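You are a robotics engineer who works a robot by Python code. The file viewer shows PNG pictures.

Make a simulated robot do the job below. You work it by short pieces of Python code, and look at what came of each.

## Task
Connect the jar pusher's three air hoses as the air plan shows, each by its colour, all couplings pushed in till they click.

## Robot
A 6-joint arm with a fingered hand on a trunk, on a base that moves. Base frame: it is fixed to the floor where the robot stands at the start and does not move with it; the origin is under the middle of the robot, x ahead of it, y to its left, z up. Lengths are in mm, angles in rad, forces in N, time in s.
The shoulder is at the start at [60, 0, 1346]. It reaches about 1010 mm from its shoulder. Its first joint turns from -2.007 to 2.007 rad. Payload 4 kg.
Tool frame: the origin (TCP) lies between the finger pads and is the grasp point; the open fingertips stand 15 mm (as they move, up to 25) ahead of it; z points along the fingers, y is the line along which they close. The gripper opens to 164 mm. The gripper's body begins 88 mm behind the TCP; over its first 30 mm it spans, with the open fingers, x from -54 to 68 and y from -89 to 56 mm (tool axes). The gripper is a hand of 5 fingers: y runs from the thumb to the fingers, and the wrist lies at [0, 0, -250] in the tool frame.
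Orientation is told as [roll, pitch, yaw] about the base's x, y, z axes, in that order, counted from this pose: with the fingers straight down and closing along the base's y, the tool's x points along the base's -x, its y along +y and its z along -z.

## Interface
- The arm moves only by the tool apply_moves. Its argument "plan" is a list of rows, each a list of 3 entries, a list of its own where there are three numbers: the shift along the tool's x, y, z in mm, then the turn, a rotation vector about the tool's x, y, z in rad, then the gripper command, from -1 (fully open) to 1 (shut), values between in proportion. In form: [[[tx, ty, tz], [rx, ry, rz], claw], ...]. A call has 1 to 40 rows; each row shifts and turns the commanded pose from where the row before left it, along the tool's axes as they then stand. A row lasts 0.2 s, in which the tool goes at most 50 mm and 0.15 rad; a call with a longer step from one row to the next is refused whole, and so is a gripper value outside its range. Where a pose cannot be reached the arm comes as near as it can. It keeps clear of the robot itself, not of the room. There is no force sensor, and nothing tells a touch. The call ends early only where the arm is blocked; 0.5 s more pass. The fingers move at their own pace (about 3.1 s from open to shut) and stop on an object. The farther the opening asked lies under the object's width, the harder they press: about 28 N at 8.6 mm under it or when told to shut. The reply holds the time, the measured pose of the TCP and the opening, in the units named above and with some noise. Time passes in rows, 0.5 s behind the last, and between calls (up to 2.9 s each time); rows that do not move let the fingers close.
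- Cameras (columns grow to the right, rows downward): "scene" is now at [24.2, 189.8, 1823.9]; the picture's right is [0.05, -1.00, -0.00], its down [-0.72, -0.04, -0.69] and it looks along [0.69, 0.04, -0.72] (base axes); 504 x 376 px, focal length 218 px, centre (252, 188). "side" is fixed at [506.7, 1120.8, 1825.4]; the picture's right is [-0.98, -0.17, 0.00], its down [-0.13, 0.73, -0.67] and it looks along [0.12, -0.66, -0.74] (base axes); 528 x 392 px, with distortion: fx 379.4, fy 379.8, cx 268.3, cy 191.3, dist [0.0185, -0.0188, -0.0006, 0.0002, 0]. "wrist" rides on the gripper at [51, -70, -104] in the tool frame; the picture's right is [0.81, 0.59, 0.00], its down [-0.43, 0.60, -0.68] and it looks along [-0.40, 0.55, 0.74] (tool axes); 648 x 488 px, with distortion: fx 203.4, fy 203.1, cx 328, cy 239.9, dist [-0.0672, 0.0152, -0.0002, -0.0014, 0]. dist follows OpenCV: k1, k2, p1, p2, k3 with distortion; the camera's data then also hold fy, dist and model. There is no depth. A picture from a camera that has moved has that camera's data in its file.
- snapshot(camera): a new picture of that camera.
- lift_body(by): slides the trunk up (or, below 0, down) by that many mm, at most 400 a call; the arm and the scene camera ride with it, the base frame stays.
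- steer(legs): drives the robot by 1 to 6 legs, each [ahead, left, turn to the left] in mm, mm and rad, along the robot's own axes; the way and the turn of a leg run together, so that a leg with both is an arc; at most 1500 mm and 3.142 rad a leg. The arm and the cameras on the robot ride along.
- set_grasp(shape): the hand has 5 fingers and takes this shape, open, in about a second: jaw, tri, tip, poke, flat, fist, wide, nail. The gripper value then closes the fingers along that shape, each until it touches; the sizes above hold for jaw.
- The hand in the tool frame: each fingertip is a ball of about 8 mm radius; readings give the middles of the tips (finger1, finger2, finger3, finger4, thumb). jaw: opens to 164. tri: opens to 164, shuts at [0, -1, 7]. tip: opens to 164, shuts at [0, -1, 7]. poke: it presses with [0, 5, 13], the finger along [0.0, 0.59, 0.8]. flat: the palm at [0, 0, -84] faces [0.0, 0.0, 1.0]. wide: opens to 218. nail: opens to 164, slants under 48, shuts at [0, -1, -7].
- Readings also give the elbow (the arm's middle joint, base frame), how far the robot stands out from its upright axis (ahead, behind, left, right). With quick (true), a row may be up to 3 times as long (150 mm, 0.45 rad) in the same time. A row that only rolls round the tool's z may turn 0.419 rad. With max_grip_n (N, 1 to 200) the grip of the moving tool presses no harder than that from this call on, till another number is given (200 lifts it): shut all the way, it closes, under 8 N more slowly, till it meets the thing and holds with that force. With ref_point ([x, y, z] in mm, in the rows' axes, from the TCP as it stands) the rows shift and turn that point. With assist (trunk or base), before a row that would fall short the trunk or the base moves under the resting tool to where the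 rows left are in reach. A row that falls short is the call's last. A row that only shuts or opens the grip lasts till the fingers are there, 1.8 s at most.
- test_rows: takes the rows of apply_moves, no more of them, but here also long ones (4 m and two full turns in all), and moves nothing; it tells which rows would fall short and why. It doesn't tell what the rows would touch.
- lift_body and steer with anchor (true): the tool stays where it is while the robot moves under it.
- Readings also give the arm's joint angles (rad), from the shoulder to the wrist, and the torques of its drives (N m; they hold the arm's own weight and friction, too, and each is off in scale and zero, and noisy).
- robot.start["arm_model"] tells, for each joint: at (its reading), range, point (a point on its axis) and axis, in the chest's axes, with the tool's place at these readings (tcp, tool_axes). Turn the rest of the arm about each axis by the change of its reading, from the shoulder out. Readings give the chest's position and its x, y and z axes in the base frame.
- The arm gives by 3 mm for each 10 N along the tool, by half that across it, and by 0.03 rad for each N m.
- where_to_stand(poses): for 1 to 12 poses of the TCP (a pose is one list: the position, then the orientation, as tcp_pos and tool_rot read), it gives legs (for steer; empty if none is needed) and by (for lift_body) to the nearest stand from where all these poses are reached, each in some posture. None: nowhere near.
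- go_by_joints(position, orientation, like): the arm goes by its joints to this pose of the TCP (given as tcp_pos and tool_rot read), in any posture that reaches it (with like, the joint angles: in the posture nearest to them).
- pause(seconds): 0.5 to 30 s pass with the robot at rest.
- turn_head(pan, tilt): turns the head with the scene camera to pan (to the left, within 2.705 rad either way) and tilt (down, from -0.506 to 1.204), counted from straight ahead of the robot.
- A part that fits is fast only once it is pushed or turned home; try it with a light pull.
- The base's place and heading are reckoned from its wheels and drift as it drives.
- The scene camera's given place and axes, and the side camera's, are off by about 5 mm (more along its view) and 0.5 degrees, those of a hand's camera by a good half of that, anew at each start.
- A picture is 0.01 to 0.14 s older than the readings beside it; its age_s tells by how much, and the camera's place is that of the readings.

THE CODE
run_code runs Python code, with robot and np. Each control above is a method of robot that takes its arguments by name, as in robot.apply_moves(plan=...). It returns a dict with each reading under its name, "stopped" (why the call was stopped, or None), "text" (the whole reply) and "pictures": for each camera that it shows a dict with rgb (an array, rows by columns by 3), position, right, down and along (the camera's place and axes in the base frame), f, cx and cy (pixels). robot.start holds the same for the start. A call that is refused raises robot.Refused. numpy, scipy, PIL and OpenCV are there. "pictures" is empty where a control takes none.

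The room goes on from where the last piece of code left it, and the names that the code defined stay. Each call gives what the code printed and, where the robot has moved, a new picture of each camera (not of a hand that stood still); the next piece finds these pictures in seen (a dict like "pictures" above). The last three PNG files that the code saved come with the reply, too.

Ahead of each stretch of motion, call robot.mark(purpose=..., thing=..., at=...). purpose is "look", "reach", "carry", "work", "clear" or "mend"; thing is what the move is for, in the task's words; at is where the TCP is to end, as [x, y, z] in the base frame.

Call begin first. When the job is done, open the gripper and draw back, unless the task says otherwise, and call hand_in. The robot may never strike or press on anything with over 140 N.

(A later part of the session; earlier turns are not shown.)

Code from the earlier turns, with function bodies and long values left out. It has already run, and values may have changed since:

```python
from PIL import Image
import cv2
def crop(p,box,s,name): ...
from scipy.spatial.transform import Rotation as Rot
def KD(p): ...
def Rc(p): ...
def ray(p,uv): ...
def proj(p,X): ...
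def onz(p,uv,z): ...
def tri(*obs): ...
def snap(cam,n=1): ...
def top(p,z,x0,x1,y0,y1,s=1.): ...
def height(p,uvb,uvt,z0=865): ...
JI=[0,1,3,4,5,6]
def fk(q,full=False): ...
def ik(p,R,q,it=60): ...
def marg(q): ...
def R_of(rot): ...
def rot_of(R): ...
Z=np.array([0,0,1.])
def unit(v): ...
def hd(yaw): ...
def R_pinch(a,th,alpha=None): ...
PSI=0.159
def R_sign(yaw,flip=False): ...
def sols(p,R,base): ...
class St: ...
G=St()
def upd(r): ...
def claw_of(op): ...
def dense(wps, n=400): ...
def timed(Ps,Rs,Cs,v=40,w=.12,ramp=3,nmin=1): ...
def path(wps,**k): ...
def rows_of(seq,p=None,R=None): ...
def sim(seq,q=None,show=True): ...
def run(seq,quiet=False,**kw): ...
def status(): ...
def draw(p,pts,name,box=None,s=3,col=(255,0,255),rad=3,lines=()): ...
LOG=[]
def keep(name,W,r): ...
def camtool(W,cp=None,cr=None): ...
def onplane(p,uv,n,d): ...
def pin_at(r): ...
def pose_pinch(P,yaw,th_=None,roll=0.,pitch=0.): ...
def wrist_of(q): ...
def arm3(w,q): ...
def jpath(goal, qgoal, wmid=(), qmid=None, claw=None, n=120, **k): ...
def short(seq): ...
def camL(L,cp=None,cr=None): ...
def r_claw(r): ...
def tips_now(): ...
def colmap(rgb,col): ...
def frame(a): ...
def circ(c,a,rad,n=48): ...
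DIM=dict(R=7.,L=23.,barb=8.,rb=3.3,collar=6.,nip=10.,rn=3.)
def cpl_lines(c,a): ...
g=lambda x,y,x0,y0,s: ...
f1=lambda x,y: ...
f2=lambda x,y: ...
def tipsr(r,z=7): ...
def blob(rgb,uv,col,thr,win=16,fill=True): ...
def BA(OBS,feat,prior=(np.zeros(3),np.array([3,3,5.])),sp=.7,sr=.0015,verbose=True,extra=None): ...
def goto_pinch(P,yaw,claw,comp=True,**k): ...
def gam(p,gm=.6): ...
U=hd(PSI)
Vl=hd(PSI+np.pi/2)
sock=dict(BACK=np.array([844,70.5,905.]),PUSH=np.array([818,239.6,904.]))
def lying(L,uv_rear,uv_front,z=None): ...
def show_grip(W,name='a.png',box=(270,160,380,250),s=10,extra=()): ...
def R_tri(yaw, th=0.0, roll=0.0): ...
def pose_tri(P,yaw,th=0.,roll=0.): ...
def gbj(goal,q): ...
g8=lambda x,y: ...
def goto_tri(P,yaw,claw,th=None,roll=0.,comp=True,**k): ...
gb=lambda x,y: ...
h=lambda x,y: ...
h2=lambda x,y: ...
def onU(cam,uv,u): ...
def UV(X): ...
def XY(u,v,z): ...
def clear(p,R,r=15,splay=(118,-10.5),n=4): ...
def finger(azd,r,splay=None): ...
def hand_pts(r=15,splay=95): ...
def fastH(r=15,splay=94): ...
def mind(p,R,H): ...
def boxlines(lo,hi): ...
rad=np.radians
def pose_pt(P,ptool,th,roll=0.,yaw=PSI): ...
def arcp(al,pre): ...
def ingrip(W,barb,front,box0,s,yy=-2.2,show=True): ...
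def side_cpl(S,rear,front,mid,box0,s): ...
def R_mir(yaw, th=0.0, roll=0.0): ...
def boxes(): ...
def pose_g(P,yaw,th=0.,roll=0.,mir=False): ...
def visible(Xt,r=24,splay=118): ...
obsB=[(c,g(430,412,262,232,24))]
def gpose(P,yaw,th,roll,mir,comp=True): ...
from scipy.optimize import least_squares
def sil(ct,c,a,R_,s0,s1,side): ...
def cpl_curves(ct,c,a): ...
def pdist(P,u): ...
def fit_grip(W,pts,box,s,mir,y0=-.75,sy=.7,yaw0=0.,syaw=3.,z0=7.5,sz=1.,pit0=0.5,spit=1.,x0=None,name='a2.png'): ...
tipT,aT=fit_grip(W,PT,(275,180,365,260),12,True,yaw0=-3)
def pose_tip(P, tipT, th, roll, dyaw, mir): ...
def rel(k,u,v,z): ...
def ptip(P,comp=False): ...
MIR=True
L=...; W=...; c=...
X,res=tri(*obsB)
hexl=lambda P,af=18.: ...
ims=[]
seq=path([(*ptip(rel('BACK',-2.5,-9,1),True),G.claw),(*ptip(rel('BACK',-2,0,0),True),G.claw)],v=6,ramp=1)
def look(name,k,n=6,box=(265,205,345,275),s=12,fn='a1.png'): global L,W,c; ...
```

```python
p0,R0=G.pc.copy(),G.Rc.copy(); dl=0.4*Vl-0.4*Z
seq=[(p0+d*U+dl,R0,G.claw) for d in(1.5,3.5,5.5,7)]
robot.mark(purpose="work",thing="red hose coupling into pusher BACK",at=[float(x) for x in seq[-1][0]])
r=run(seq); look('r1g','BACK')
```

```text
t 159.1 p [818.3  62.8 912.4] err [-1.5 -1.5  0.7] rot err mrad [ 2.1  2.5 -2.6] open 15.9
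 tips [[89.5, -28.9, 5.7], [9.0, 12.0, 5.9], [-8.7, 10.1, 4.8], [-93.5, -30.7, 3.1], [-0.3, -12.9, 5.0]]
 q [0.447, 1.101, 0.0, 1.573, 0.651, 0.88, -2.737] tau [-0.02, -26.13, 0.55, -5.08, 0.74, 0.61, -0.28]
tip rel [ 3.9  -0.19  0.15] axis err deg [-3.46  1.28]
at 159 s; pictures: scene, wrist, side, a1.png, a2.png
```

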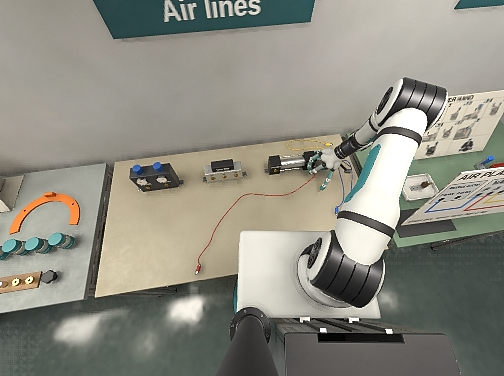

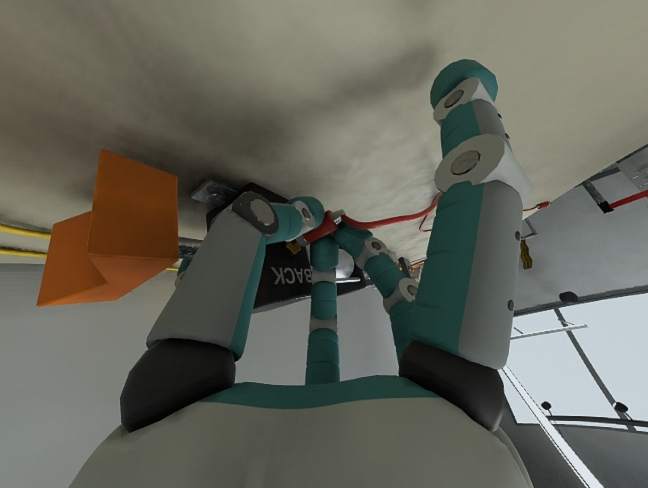

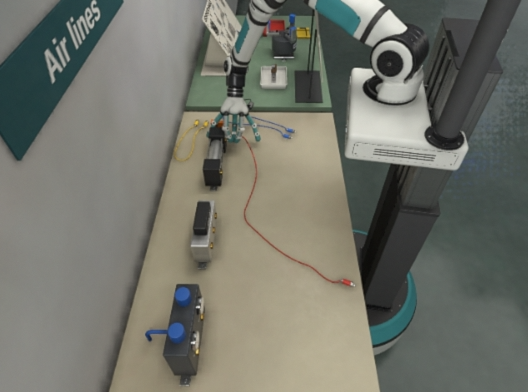

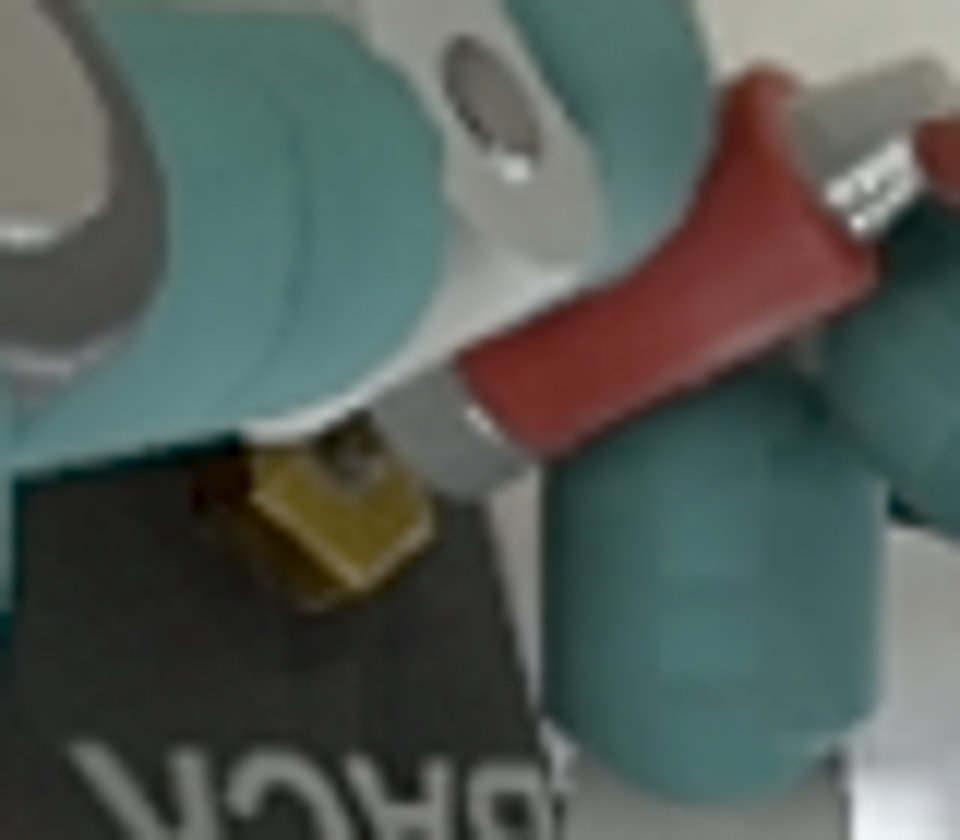

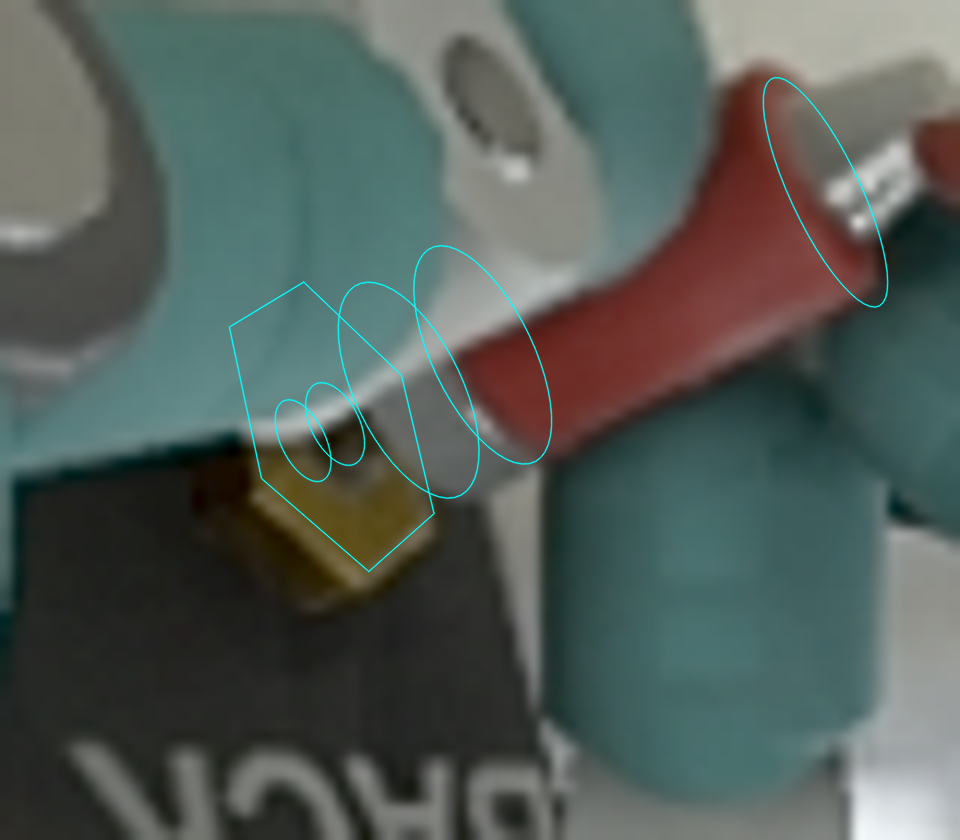

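```python
p0=G.pc.copy(); dl=0.3*Vl+0.3*Z
seq=[(p0+d*U+dl,R0,G.claw) for d in(1.5,3.3,5)]
robot.mark(purpose="work",thing="red hose coupling into pusher BACK",at=[float(x) for x in seq[-1][0]])
r=run(seq); look('r1h','BACK')
```

```text
t 160.2 p [821.3  62.6 911.4] err [-3.4 -2.8 -0.6] rot err mrad [ 4.1  8.  -4.4] open 15.0
 tips [[89.5, -28.9, 5.7], [9.0, 12.0, 5.9], [-6.8, 11.2, 4.6], [-90.8, -29.4, 3.7], [-0.2, -13.0, 6.1]]
 q [0.442, 1.105, 0.0, 1.559, 0.646, 0.888, -2.724] tau [-1.67, -27.62, 1.21, -6.29, 1.4, 0.35, -0.26]
tip rel [ 6.8  -0.89 -0.99] axis err deg [-3.56  0.98]
at 160 s; pictures: scene, wrist, side, a1.png, a2.png
```

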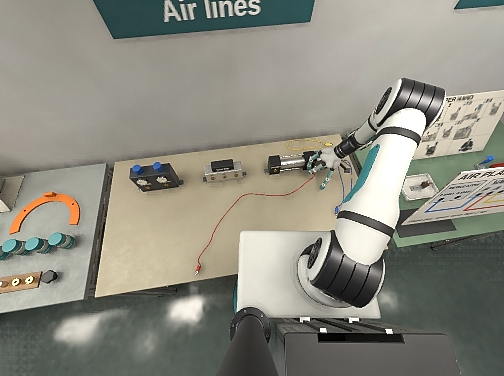

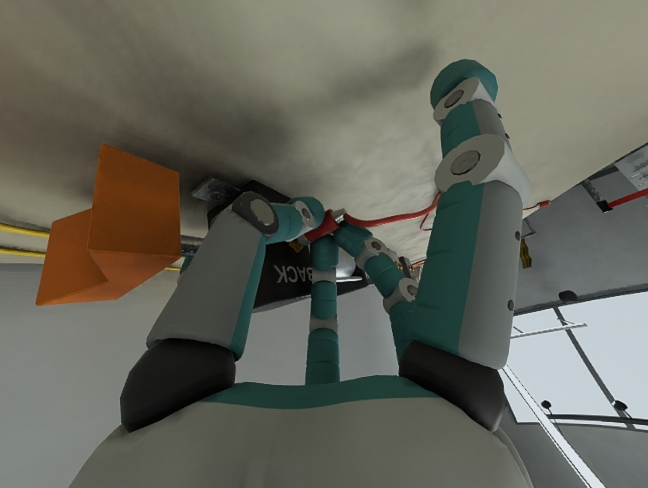

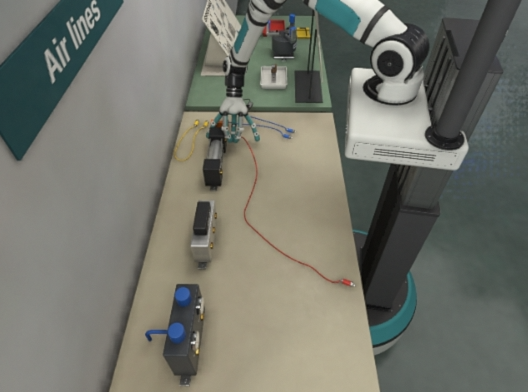

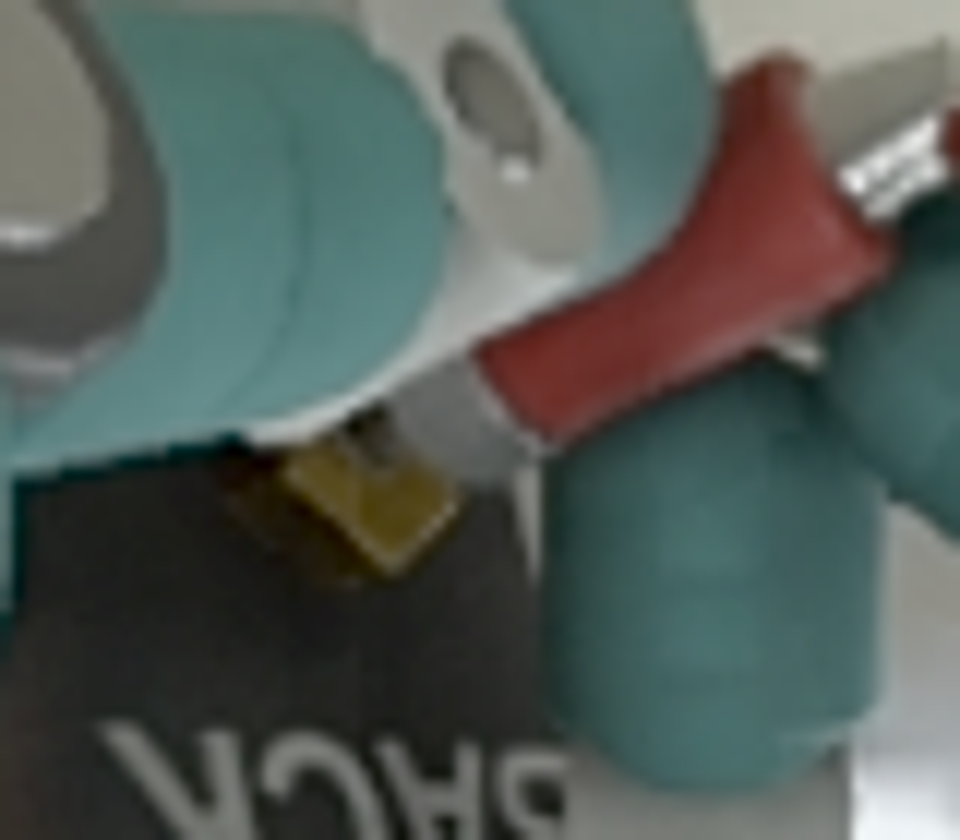

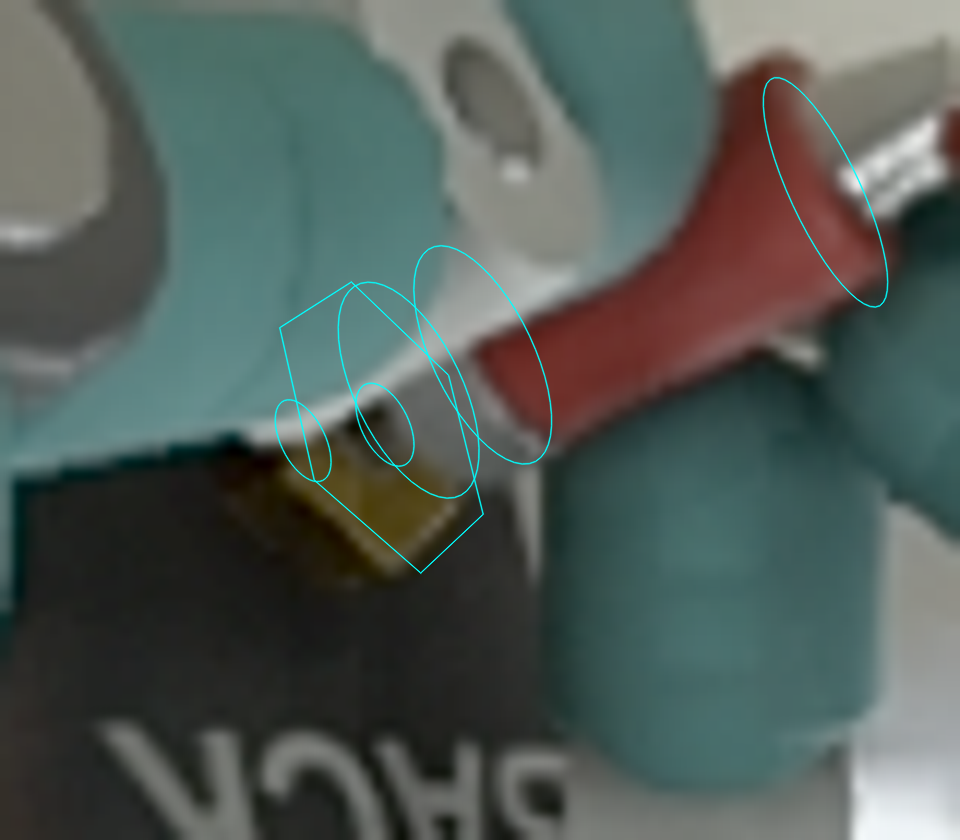

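```python
p0=G.pc.copy(); dl=0.5*Vl+0.3*Z; cl=claw_of(6)
seq=[(p0,R0,cl)]+[(p0+d*U+dl,R0,cl) for d in(1.5,3.3,5)]
robot.mark(purpose="work",thing="red hose coupling into pusher BACK",at=[float(x) for x in seq[-1][0]])
r=run(seq,max_grip_n=26); look('r1i','BACK')
```

```text
t 161.5 p [823.6  64.5 911.7] err [-5.9 -2.2 -0.6] rot err mrad [4.3 7.  1.6] open 15.0
 tips [[88.8, -28.3, 4.5], [8.1, 10.3, 4.3], [-4.6, 10.4, 3.5], [-90.2, -30.1, 5.0], [0.2, -11.8, 5.3]]
 q [0.436, 1.112, 0.0, 1.546, 0.642, 0.895, -2.717] tau [-4.0, -30.45, 0.99, -8.79, 3.07, -0.47, -0.31]
tip rel [ 9.37  0.79 -0.66] axis err deg [-3.22  1.04]
at 161 s; pictures: scene, wrist, side, a1.png, a2.png
```

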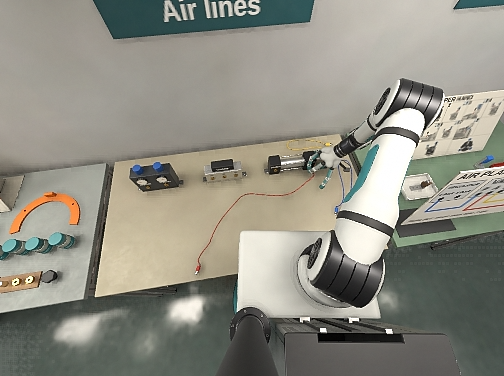

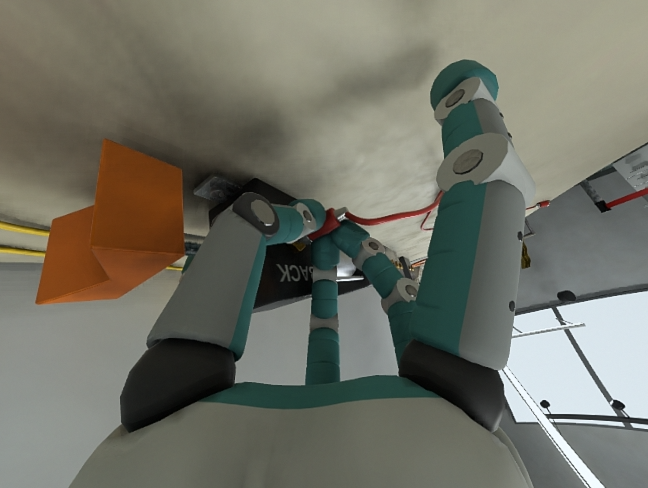

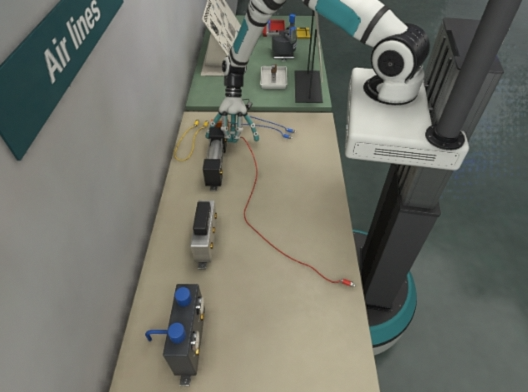

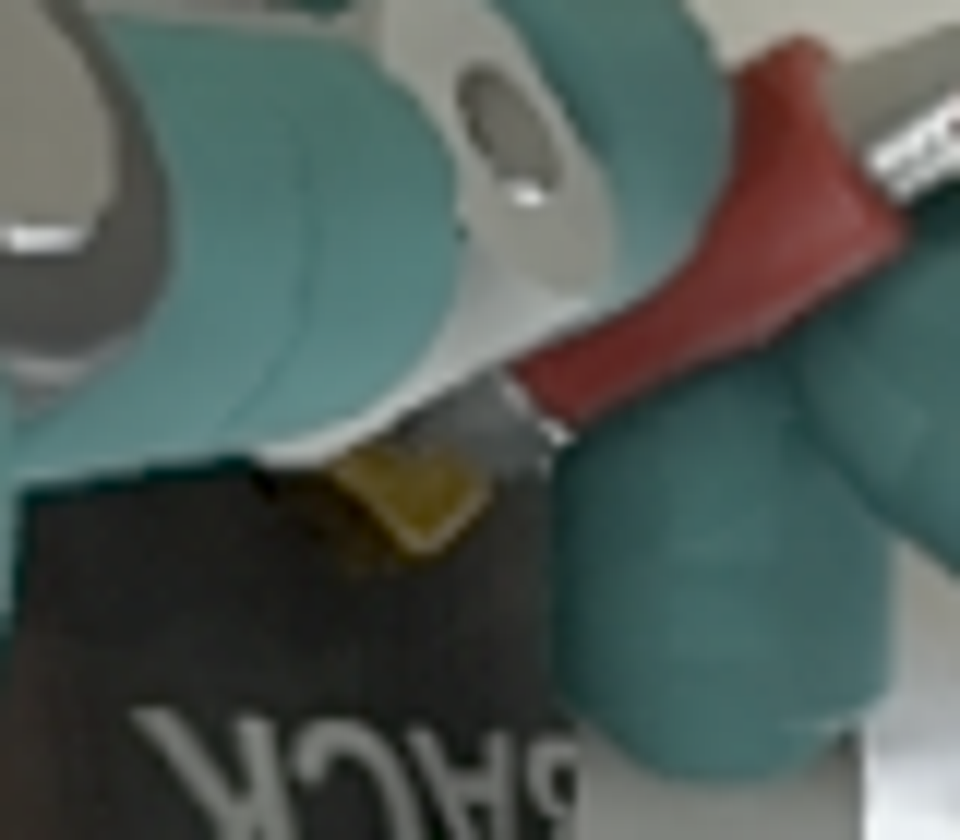

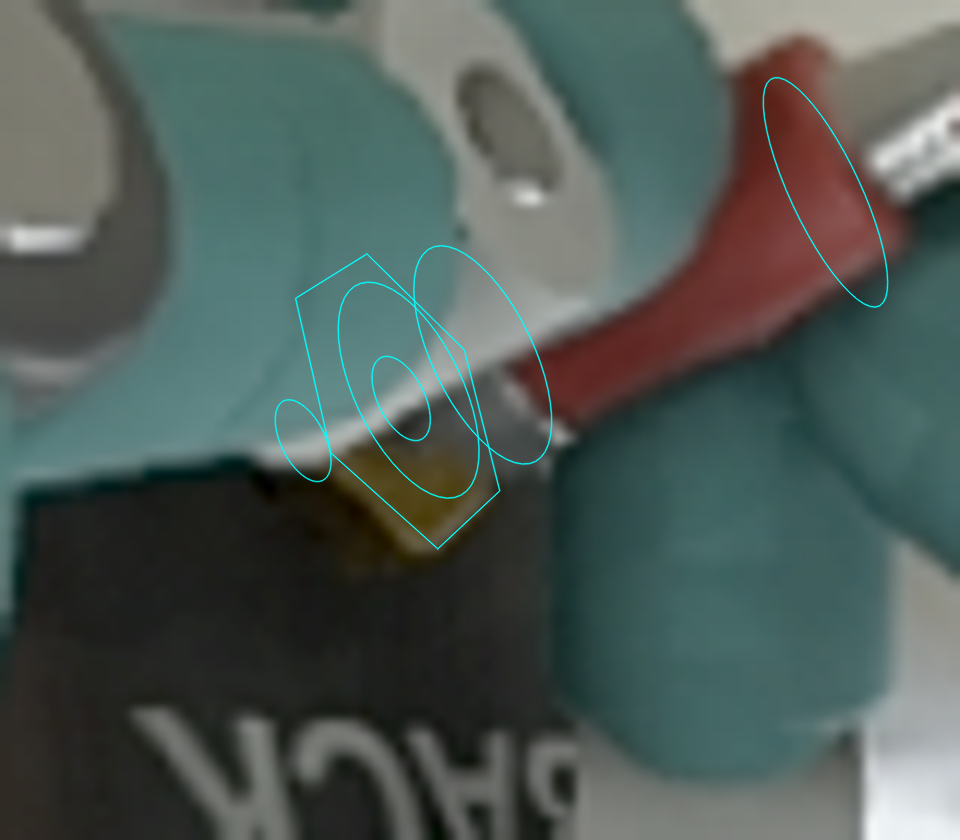

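```python
def tau6(r): return np.array(r['joint torques'])[JI]
def force(tau0,pt=np.array([0,0,8.]),r=None):
    r=G.r if r is None else r
    p,R,pts,ax=fk(G.q,True); P=p+R@pt; J=np.cross(ax,P-pts)/1000; w=1/np.array([.7,.9,.6,.15,.15,.1])
    d=tau6(r)-tau0; F=np.linalg.lstsq(J*w[:,None],d*w,rcond=None)[0]
    return UV(G.cR@F),d-J@F
tau0=np.array([0.04,-26.3,-3.6,0.3,0.44,-0.22]); print(force(tau0))
BX=boxes(); LO=np.array([b[1] for b in BX]); HI=np.array([b[2] for b in BX])
print(clear(G.p,G.R,r=12.5,splay=94,n=4))
Bd={b[0]:b[1:] for b in boxes()}
draw(gam(c,.55),[],'a1.png',(190,165,400,325),5,lines=boxlines(*Bd['BACKcap']),col=(0,255,255))
Sd=snap('side',8); draw(gam(Sd,.6),[],'a2.png',(195,100,265,165),14)
```

```text
(array([13.88,  3.65,  0.07]), array([ 0.11, -0.  ,  0.08,  0.02, -0.  , -0.09]))
f3/BACKcap:-1 f4/BACKcap:2 f3/rod:3 f3/tube:9
at 161 s; pictures: a1.png, a2.png
```

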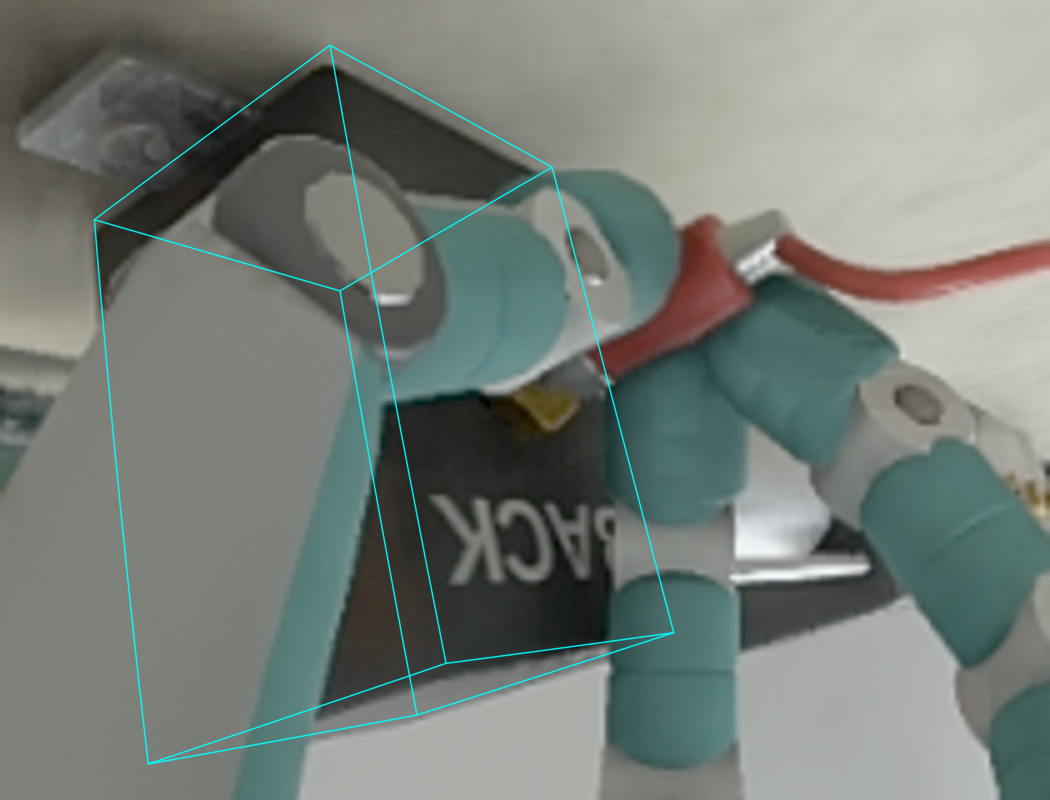

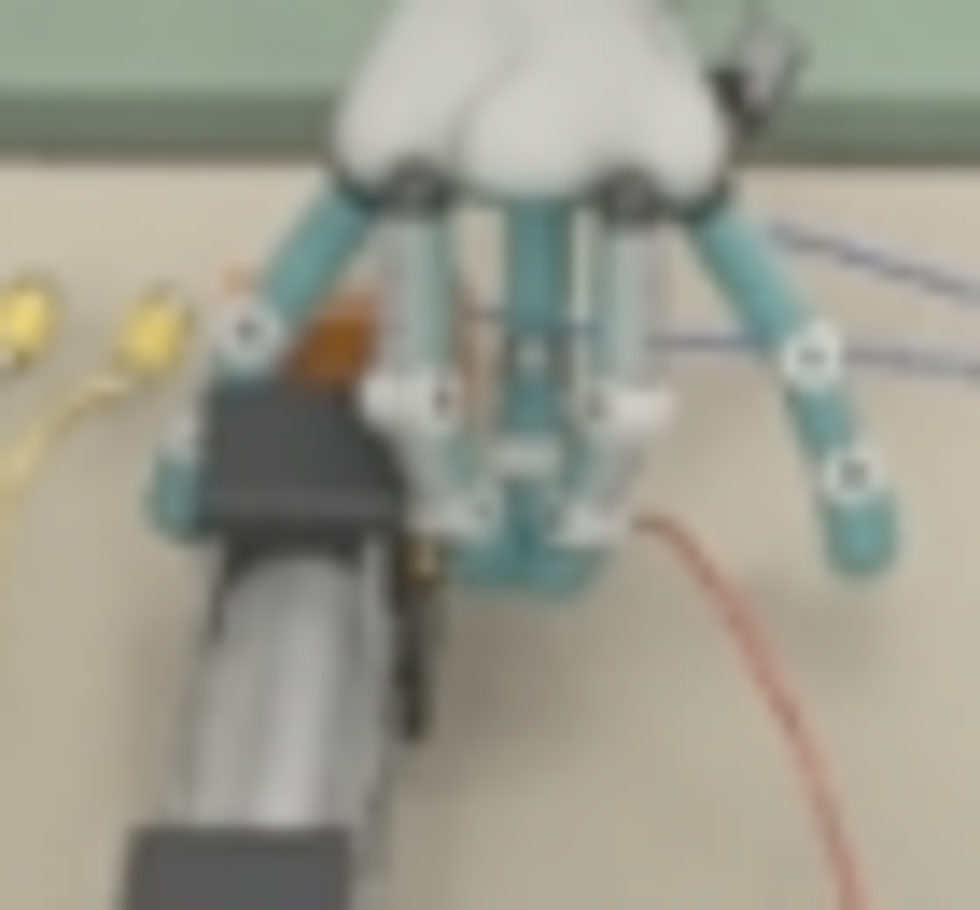

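```python
Gt=np.array([0,-0.9,7.6])
def pgrip(P,th,roll,dyaw=0.):
    R=(R_mir if MIR else R_tri)(PSI,rad(th),rad(roll))@Rot.from_rotvec([0,0,rad(dyaw) if MIR else -rad(dyaw)]).as_matrix()
    return np.array(P,float)-R@Gt,R
print('grip centre now',UV(G.p+G.R@Gt)-UV(sock['BACK']),'cmd',UV(G.pc+G.Rc@Gt)-UV(sock['BACK']))
e0=np.array([-0.4,-0.9,0.3])
for th,ro in((3,-32),(10,-29),(18,-25),(18,-20)):
    for u in(-23,-14): print(th,ro,u,clear(*pgrip(rel('BACK',u,0,0),th,ro),r=13,splay=94,n=3))
P1=rel('BACK',-21.5,0.3,-0.3)-e0
seq=[(G.pc-3.5*U-.6*Vl,G.Rc,G.claw),(*pgrip(P1+.7*Vl,3,-32,-3),G.claw)]
print(UV(seq[1][0]-G.pc))
sv=(G.pc,G.Rc); G.pc,G.Rc=seq[-1][:2]; s2=path([(*pgrip(P1,18,-24,0),G.claw)],w=.07,ramp=1); G.pc,G.Rc=sv
s2=[(P1-R@Gt,R,cc) for p,R,cc in s2]
sim(seq+s2); print(short(seq+s2))
```

```text
grip centre now [-18.51   2.56  -0.43] cmd [-12.28   3.75   0.11]
3 -32 -23 f4/BACKcap:0 f3/BACKcap:2 f3/rod:6
3 -32 -14 f3/BACKcap:-7 f3/rod:-3 f3/tube:4
10 -29 -23 f4/BACKcap:3 f3/BACKcap:6 f3/rod:9
10 -29 -14 f3/BACKcap:-3 f3/rod:0 f3/tube:5
18 -25 -23 f1/table:2 f4/BACKcap:6 f3/BACKcap:10
18 -25 -14 f3/BACKcap:1 f1/table:2 f3/rod:4
18 -20 -23 f1/table:3 f4/BACKcap:4 f3/BACKcap:10
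18 -20 -14 f3/BACKcap:1 f1/table:3 f3/rod:4
[-8.68 -1.92 -0.71]
rows 8 end q [ 0.45  0.99  1.84  1.12  0.58 -3.16] min margins [ 1.5   1.31  0.73  1.74  0.52 -0.15] max step [0.01 0.03 0.06 0.12 0.07 0.11]
every row is in reach
at 161 s; pictures: scene, wrist, side
```

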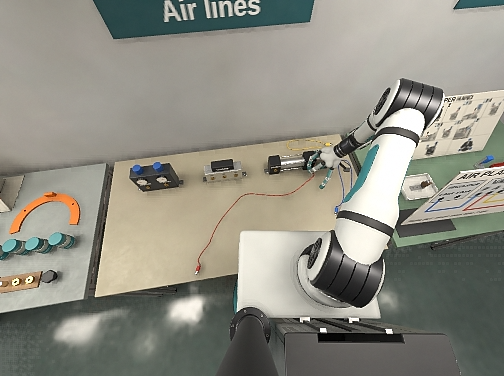

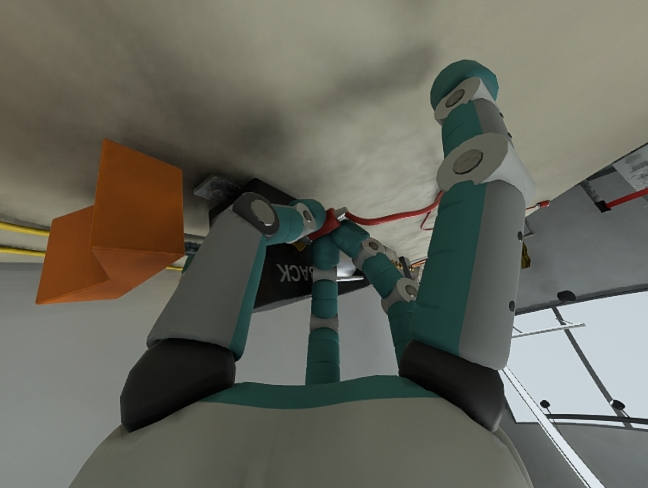

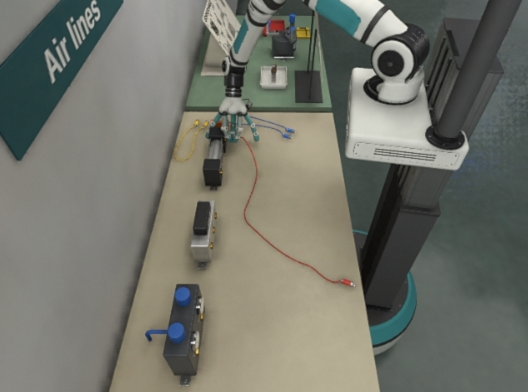

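```python
for th in(13,16,19):
    for ro in(-30,-20,-12,-5,5):
        for dy in(-3,):
            ps=[pgrip(rel('BACK',u,0,0),th,ro,dy) for u in(-22,-14)]
            q,e=ik(G.cR.T@(ps[0][0]-G.cp),G.cR.T@ps[0][1],G.q)
            print(th,ro,dy,np.round(q[3:],2),'|',clear(*ps[0],r=13,splay=94,n=2),'|',clear(*ps[1],r=13,splay=94,n=3))
```

```text
13 -30 -3 [ 0.91  0.73 -2.99] | f4/BACKcap:2 f1/table:5 | f3/BACKcap:0 f3/rod:3 f1/table:5
13 -20 -3 [ 0.92  0.53 -3.  ] | f4/BACKcap:0 f3/BACKcap:8 | f3/BACKcap:-0 f3/rod:3 f4/BACKcap:4
13 -12 -3 [ 0.94  0.36 -3.  ] | f4/BACKcap:-3 f3/BACKcap:7 | f3/BACKcap:-0 f4/BACKcap:-0 f3/rod:3
13 -5 -3 [ 0.94  0.22 -2.98] | f4/BACKcap:-7 f3/BACKcap:7 | f4/BACKcap:-1 f3/BACKcap:-1 f3/rod:2
13 5 -3 [-0.05  0.02 -1.95] | f4/BACKcap:-6 f3/BACKcap:8 | f4/BACKcap:0 f3/BACKcap:1 f3/rod:1
16 -30 -3 [ 1.    0.71 -3.09] | f1/table:1 f4/BACKcap:3 | f1/table:1 f3/BACKcap:2 f3/rod:4
16 -20 -3 [ 1.06  0.51 -3.15] | f4/BACKcap:1 f1/table:5 | f3/BACKcap:1 f3/rod:4 f4/BACKcap:4
16 -12 -3 [ 1.15  0.35 -3.22] | f4/BACKcap:-3 f1/table:9 | f4/BACKcap:-0 f3/BACKcap:1 f3/rod:4
16 -5 -3 [ 1.31  0.21 -3.36] | f4/BACKcap:-7 f3/BACKcap:9 | f4/BACKcap:-1 f3/BACKcap:1 f3/rod:4
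16 5 -3 [ 2.8   0.06 -4.8 ] | f4/BACKcap:-6 f3/BACKcap:10 | f4/BACKcap:0 f3/BACKcap:2 f3/rod:3
19 -30 -3 [ 1.1  0.7 -3.2] | f1/table:-2 f4/BACKcap:4 | f1/table:-2 f3/BACKcap:3 f3/rod:5
19 -20 -3 [ 1.21  0.5  -3.3 ] | f1/table:1 f4/BACKcap:1 | f1/table:1 f3/BACKcap:3 f4/BACKcap:4
19 -12 -3 [ 1.37  0.35 -3.45] | f4/BACKcap:-2 f1/table:4 | f4/BACKcap:0 f3/BACKcap:3 f1/table:4
19 -5 -3 [ 1.67  0.22 -3.73] | f4/BACKcap:-7 f1/table:8 | f4/BACKcap:-1 f3/BACKcap:3 f3/rod:5
19 5 -3 [ 2.83  0.15 -4.85] | f4/BACKcap:-6 f3/BACKcap:11 | f4/BACKcap:1 f3/BACKcap:3 f3/rod:5
at 161 s; pictures: none, as the robot has not moved
```

```python
P1=rel('BACK',-15.5,2.0,0)
seq=[pgrip(P1+1*U+.7*Vl,3,-32,-3)+(G.claw,)]+[pgrip(P1,th,ro,-3.3)+(G.claw,) for th,ro in((5.5,-31.5),(8.5,-31),(11,-30.5),(12.5,-30))]
Q=sim(seq)
robot.mark(purpose="work",thing="red hose coupling into pusher BACK",at=[float(x) for x in seq[-1][0]])
r=run(seq,max_grip_n=14); look('r1j','BACK',box=(270,195,360,270),s=11)
def rep(k):
    print('grip centre',UV(G.p+G.R@Gt)-UV(sock[k]),'cmd',UV(G.pc+G.Rc@Gt)-UV(sock[k]),'F',force(tau0)[0])
rep('BACK')
```

```text
rows 5 end q [ 0.46  1.05  1.7   0.89  0.74 -2.97] min margins [1.49 1.37 0.87 1.97 0.52 0.03] max step [0.01 0.02 0.05 0.07 0.05 0.07]
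t 163.1 p [822.3  65.  912.7] err [-3.   0.4  0.6] rot err mrad [2.3 7.9 1.3] open 14.7
 tips [[88.8, -28.3, 4.5], [8.1, 10.3, 4.3], [-7.4, 8.3, 4.1], [-88.6, -29.1, 4.6], [0.0, -12.7, 4.9]]
 q [0.466, 1.049, 0.0, 1.703, 0.88, 0.74, -2.964] tau [-1.02, -28.79, 0.76, -6.67, 1.58, 0.15, -0.3]
tip rel [ 8.92 -1.04  4.44] axis err deg [-7.66  9.37]
grip centre [-18.47   2.92   0.6 ] cmd [-15.5   2.    0. ] F [7.18 0.36 0.38]
at 163 s; pictures: scene, wrist, side, a1.png, a2.png
```

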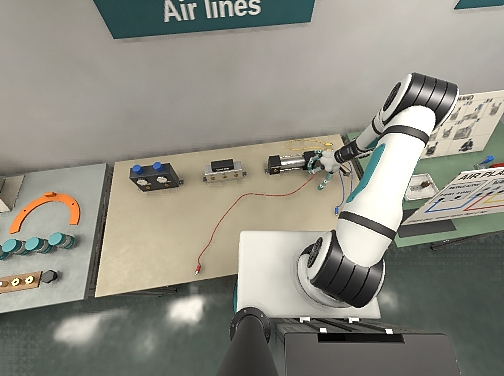

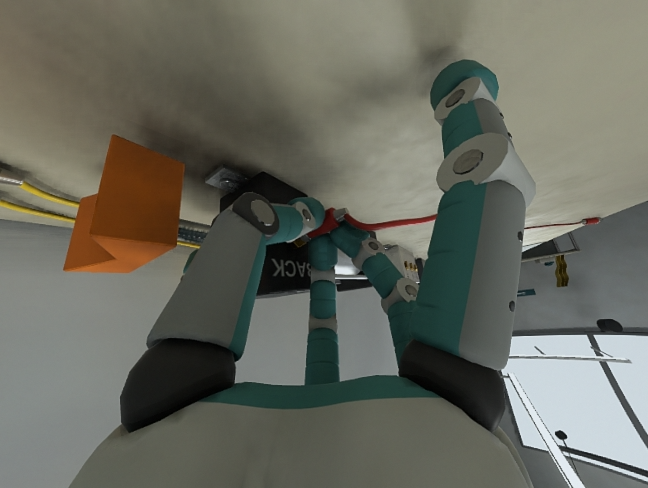

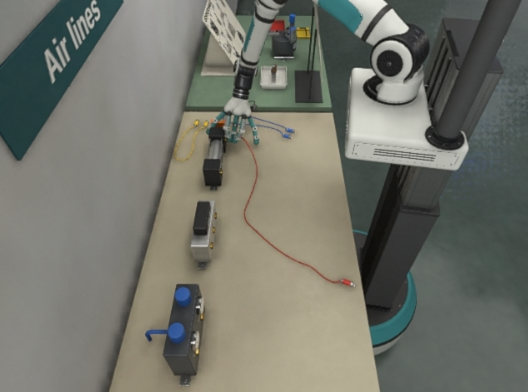

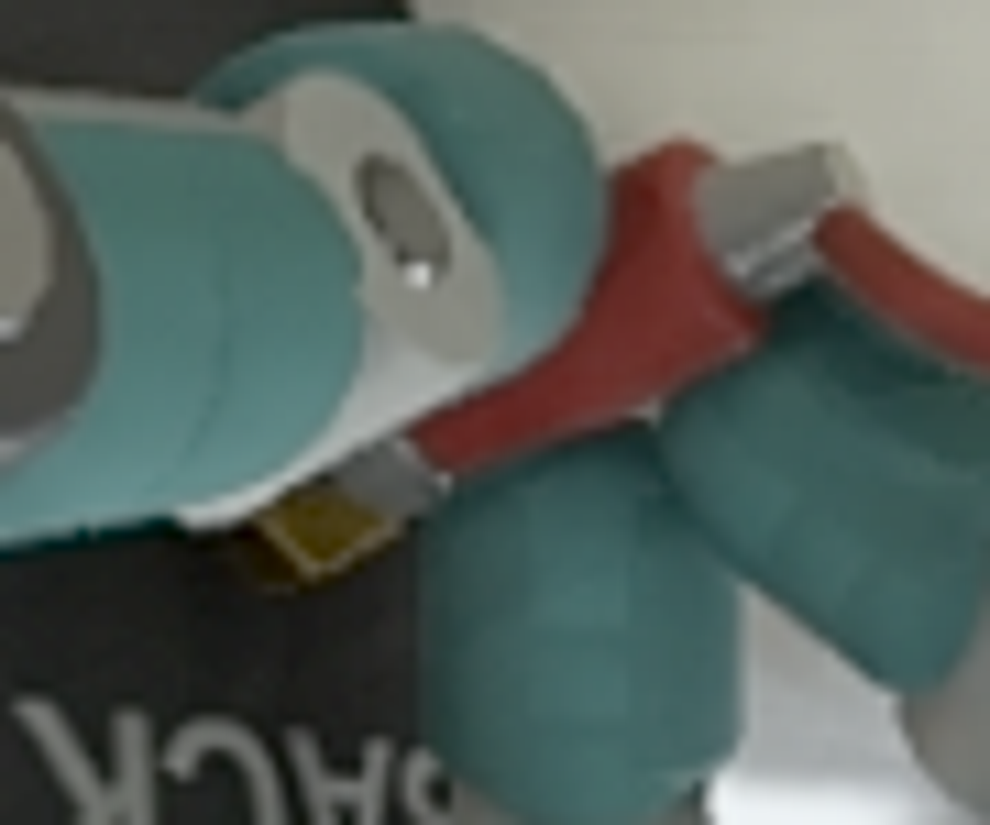

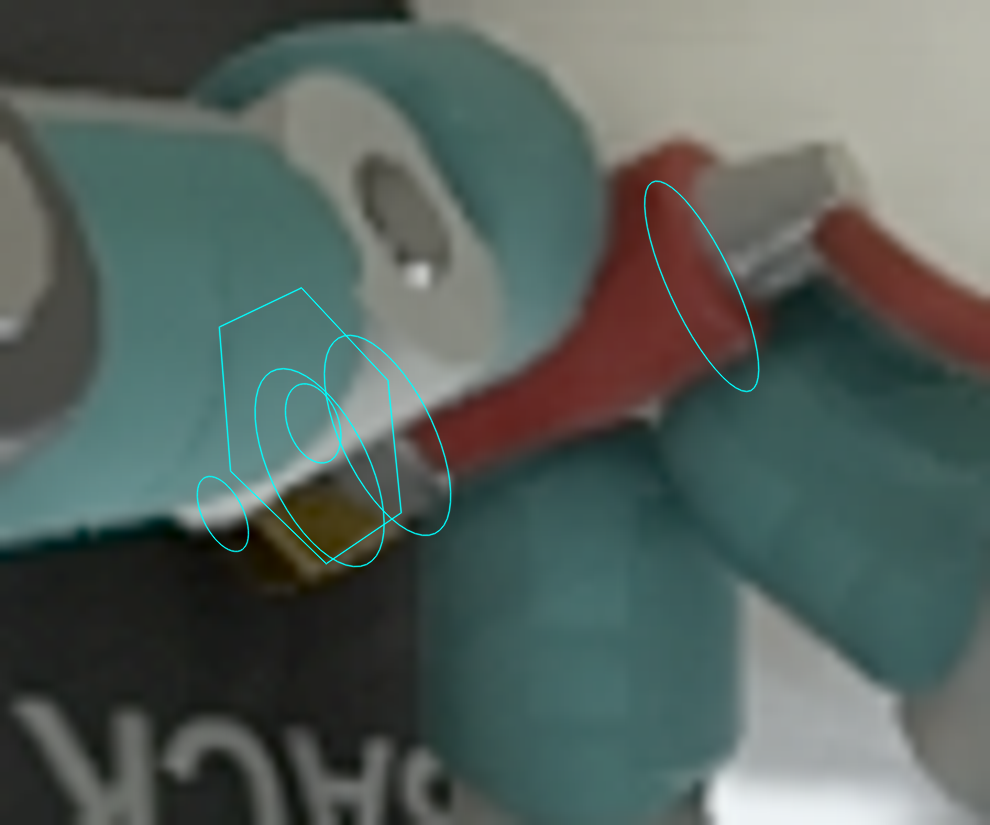

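```python
def fit_sock(cam,k,pts,nutv,box,s,d0=3.,name='a2.png'):
    P0=sock[k]; px=lambda u:np.array(g(*u,box[0],box[1],s)); Lt=DIM['L']+DIM['collar']+DIM['nip']
    def ca(x):
        P=P0+x[3:6]; a=unit(U+x[1]*Vl+x[2]*Z); return P+(x[0]-Lt)*a,a,P
    def res(x):
        c_,a,P=ca(x); C=cpl_curves(cam,c_,a); o=[]
        for kk,L_ in pts.items():
            Ps=[proj(cam,C[kk+t]) for t in('+1','-1')] if kk in('s','n','b') else [proj(cam,C[kk])]
            o+=[min(pdist(Q_,px(u)) for Q_ in Ps)/.5 for u in L_]
        Hx=proj(cam,hexl(P,16)); o+=[pdist(Hx,px(u))/.4 for u in nutv]
        gc=G.p+G.R@Gt; dd=gc-c_; dd-=a*(dd@a)
        return np.r_[o,x[3:6]/.8,(G.R.T@dd)/[3,1,2]]
    f=least_squares(res,[d0,0,0,0,0,0],x_scale=[1,.05,.05,1,1,1]); c_,a,P=ca(f.x)
    print('depth %.1f gap %.1f'%(f.x[0],DIM['nip']-f.x[0]),'dir deg (v,z)',np.degrees(f.x[1:3]),'shift',UV(f.x[3:]),'rim in tool',G.R.T@(c_-G.p),'axis in tool',G.R.T@a)
    draw(gam(cam,.6),[],name,box,s,lines=list(cpl_curves(cam,c_,a).values())+[hexl(P,16)],col=(0,255,255))
fit_sock(c,'BACK',dict(s=[(640,160),(665,146)],rim=[(695,143),(767,322)],front=[(408,437),(428,458),(445,472)],collar=[(335,480),(370,512)],b=[(760,163),(815,145)],barb=[(845,155),(864,195)]),[(262,520),(290,555),(312,577),(350,560),(385,535)],(270,195,360,270),11)
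```

```text
depth 5.5 gap 3.8 dir deg (v,z) [-10.06   9.15] shift [ 0.46 -0.21  0.99] rim in tool [12.4  -0.54 10.06] axis in tool [-0.99 -0.12 -0.01]
at 163 s; pictures: a2.png
```

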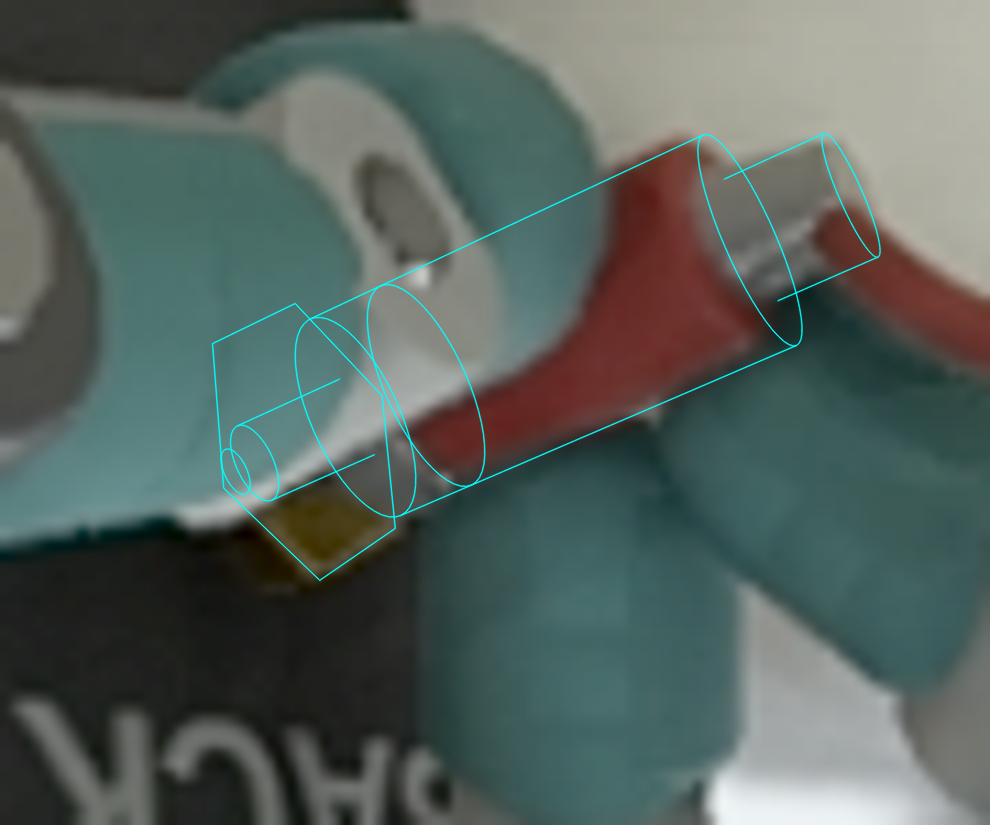

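```python
def fit_sock(L,k,pts,nutv,box,s,d0=3.,name=None,slat=.01):
    cam=camL(L); Gp,GR=L['p'],L['R']
    P0=sock[k]; px=lambda u:np.array(g(*u,box[0],box[1],s)); Lt=DIM['L']+DIM['collar']+DIM['nip']
    def ca(x):
        P=P0+x[3:6]; a=unit(U+x[1]*Vl+x[2]*Z); return P+x[6]*Vl+x[7]*Z+(x[0]-Lt)*a,a,P
    def res(x):
        c_,a,P=ca(x); C=cpl_curves(cam,c_,a); o=[]
        for kk,L_ in pts.items():
            Ps=[proj(cam,C[kk+t]) for t in('+1','-1')] if kk in('s','n','b') else [proj(cam,C[kk])]
            o+=[min(pdist(Q_,px(u)) for Q_ in Ps)/.5 for u in L_]
        Hx=proj(cam,hexl(P,16)); o+=[pdist(Hx,px(u))/.4 for u in nutv]
        gc=Gp+GR@Gt; dd=gc-c_; dd-=a*(dd@a)
        return np.r_[o,x[3:6]/.6,(GR.T@dd)/[3,.7,2],x[6:]/slat]
    f=least_squares(res,[d0,0,0,0,0,0,0,0],x_scale=[1,.05,.05,1,1,1,1,1]); c_,a,P=ca(f.x)
    print(L['name'],'depth %.1f gap %.1f'%(f.x[0],DIM['nip']-f.x[0]),'dir',np.degrees(f.x[1:3]),'lat',f.x[6:],'shift',UV(f.x[3:6]),'rim',GR.T@(c_-Gp),'axis',GR.T@a,'cost %.1f'%f.cost)
    return draw(gam(cam,.6),[],name,box,s,lines=list(cpl_curves(cam,c_,a).values())+[hexl(P,16)],col=(0,255,255))
LG=lambda n:[l for l in LOG if l['name']==n][-1]
b0=(265,205,345,275); ims=[]
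D={'r1f':(dict(s=[(600,430),(700,385),(480,485)],rim=[(755,74),(862,280)],front=[(440,362),(475,420),(520,458)],collar=[(352,425),(400,482)],b=[(830,95),(890,72)],barb=[(935,85)]),[(178,480),(225,548),(290,607),(325,582),(362,540)]),
'r1g':(dict(s=[(620,425),(720,378),(500,482)],rim=[(765,63),(877,270)],front=[(457,355),(492,412),(538,453)],collar=[(372,420),(420,478)],b=[(840,85),(905,62)],barb=[(945,75)]),[(252,495),(300,540),(360,590),(400,560),(433,525)]),
'r1h':(dict(s=[(630,410),(730,365),(510,472)],rim=[(778,50),(892,250)],front=[(473,345),(505,400),(548,440)],collar=[(388,415),(435,472)],b=[(855,68),(920,47)]),[(285,470),(340,525),(397,575),(430,542),(460,505)]),
'r1i':(dict(s=[(660,385),(760,342)],rim=[(802,36),(908,232)],front=[(505,370),(540,402),(575,425)],collar=[(400,435),(470,472)],b=[(880,52),(940,28)]),[(335,465),(380,515),(423,553),(460,522),(490,490)])}
for n_,(pts,nv) in D.items():
    fit_sock(LG(n_),'BACK',pts,nv,b0,12); ims.append(cv2.resize(fit_sock(LG(n_),'BACK',pts,nv,b0,12,slat=1.),None,fx=.7,fy=.7,interpolation=cv2.INTER_AREA))
Pj=(dict(s=[(640,160),(665,146)],rim=[(695,143),(767,322)],front=[(408,437),(428,458),(445,472)],collar=[(335,480),(370,512)],b=[(760,163),(815,145)],barb=[(845,155),(864,195)]),[(262,520),(290,555),(312,577),(350,560),(385,535)])
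fit_sock(LG('r1j'),'BACK',*Pj,(270,195,360,270),11); fit_sock(LG('r1j'),'BACK',*Pj,(270,195,360,270),11,slat=1.)
Image.fromarray(np.vstack([np.hstack(ims[:2]),np.hstack(ims[2:])])).save('a1.png')
```

```text
r1f depth -1.7 gap 11.0 dir [-3.47  2.48] lat [-0.  0.] shift [-0.06 -0.46  0.8 ] rim [ 8.89 -0.79  8.93] axis [-1.   -0.07 -0.01] cost 12.7
r1f depth -2.1 gap 11.4 dir [-4.52  3.32] lat [-0.96  0.79] shift [ 0.07 -0.32  0.63] rim [ 9.04 -0.85  8.85] axis [-1.   -0.08 -0.03] cost 11.0
r1g depth 2.4 gap 6.9 dir [-4.51  4.58] lat [-0.  0.] shift [ 0.49 -0.17  1.06] rim [ 9.96 -0.74  9.18] axis [-1.   -0.07 -0.06] cost 11.4
r1g depth 2.3 gap 7.0 dir [-4.69  4.66] lat [-0.14  0.06] shift [ 0.51 -0.14  1.05] rim [ 9.98 -0.74  9.18] axis [-1.   -0.07 -0.06] cost 11.3
r1h depth 4.6 gap 4.7 dir [-9.21  7.17] lat [-0. -0.] shift [ 0.87 -0.97 -0.18] rim [ 9.87  0.33 11.65] axis [-0.98 -0.11 -0.14] cost 11.1
r1h depth 4.5 gap 4.8 dir [-10.23   7.18] lat [-0.53 -0.07] shift [ 0.9  -0.9  -0.14] rim [ 9.82  0.38 11.73] axis [-0.98 -0.13 -0.15] cost 10.7
r1i depth 6.4 gap 2.9 dir [-12.21   8.33] lat [-0. -0.] shift [ 0.4  -0.49  0.12] rim [10.76  0.38 12.  ] axis [-0.97 -0.15 -0.18] cost 16.8
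r1i depth 6.4 gap 2.9 dir [-14.09   8.03] lat [-1.08 -0.12] shift [ 0.32 -0.57  0.22] rim [10.63  0.26 11.74] axis [-0.96 -0.18 -0.2 ] cost 18.9
r1j depth 5.6 gap 3.7 dir [-10.5    9.35] lat [-0. -0.] shift [ 0.52 -0.11  0.94] rim [12.27 -0.35 10.37] axis [-0.99 -0.13 -0.02] cost 7.6
r1j depth 5.6 gap 3.7 dir [-10.57   9.28] lat [-0.02 -0.05] shift [ 0.52 -0.11  0.94] rim [12.26 -0.34 10.38] axis [-0.99 -0.13 -0.02] cost 7.6
at 163 s; pictures: a1.png
```

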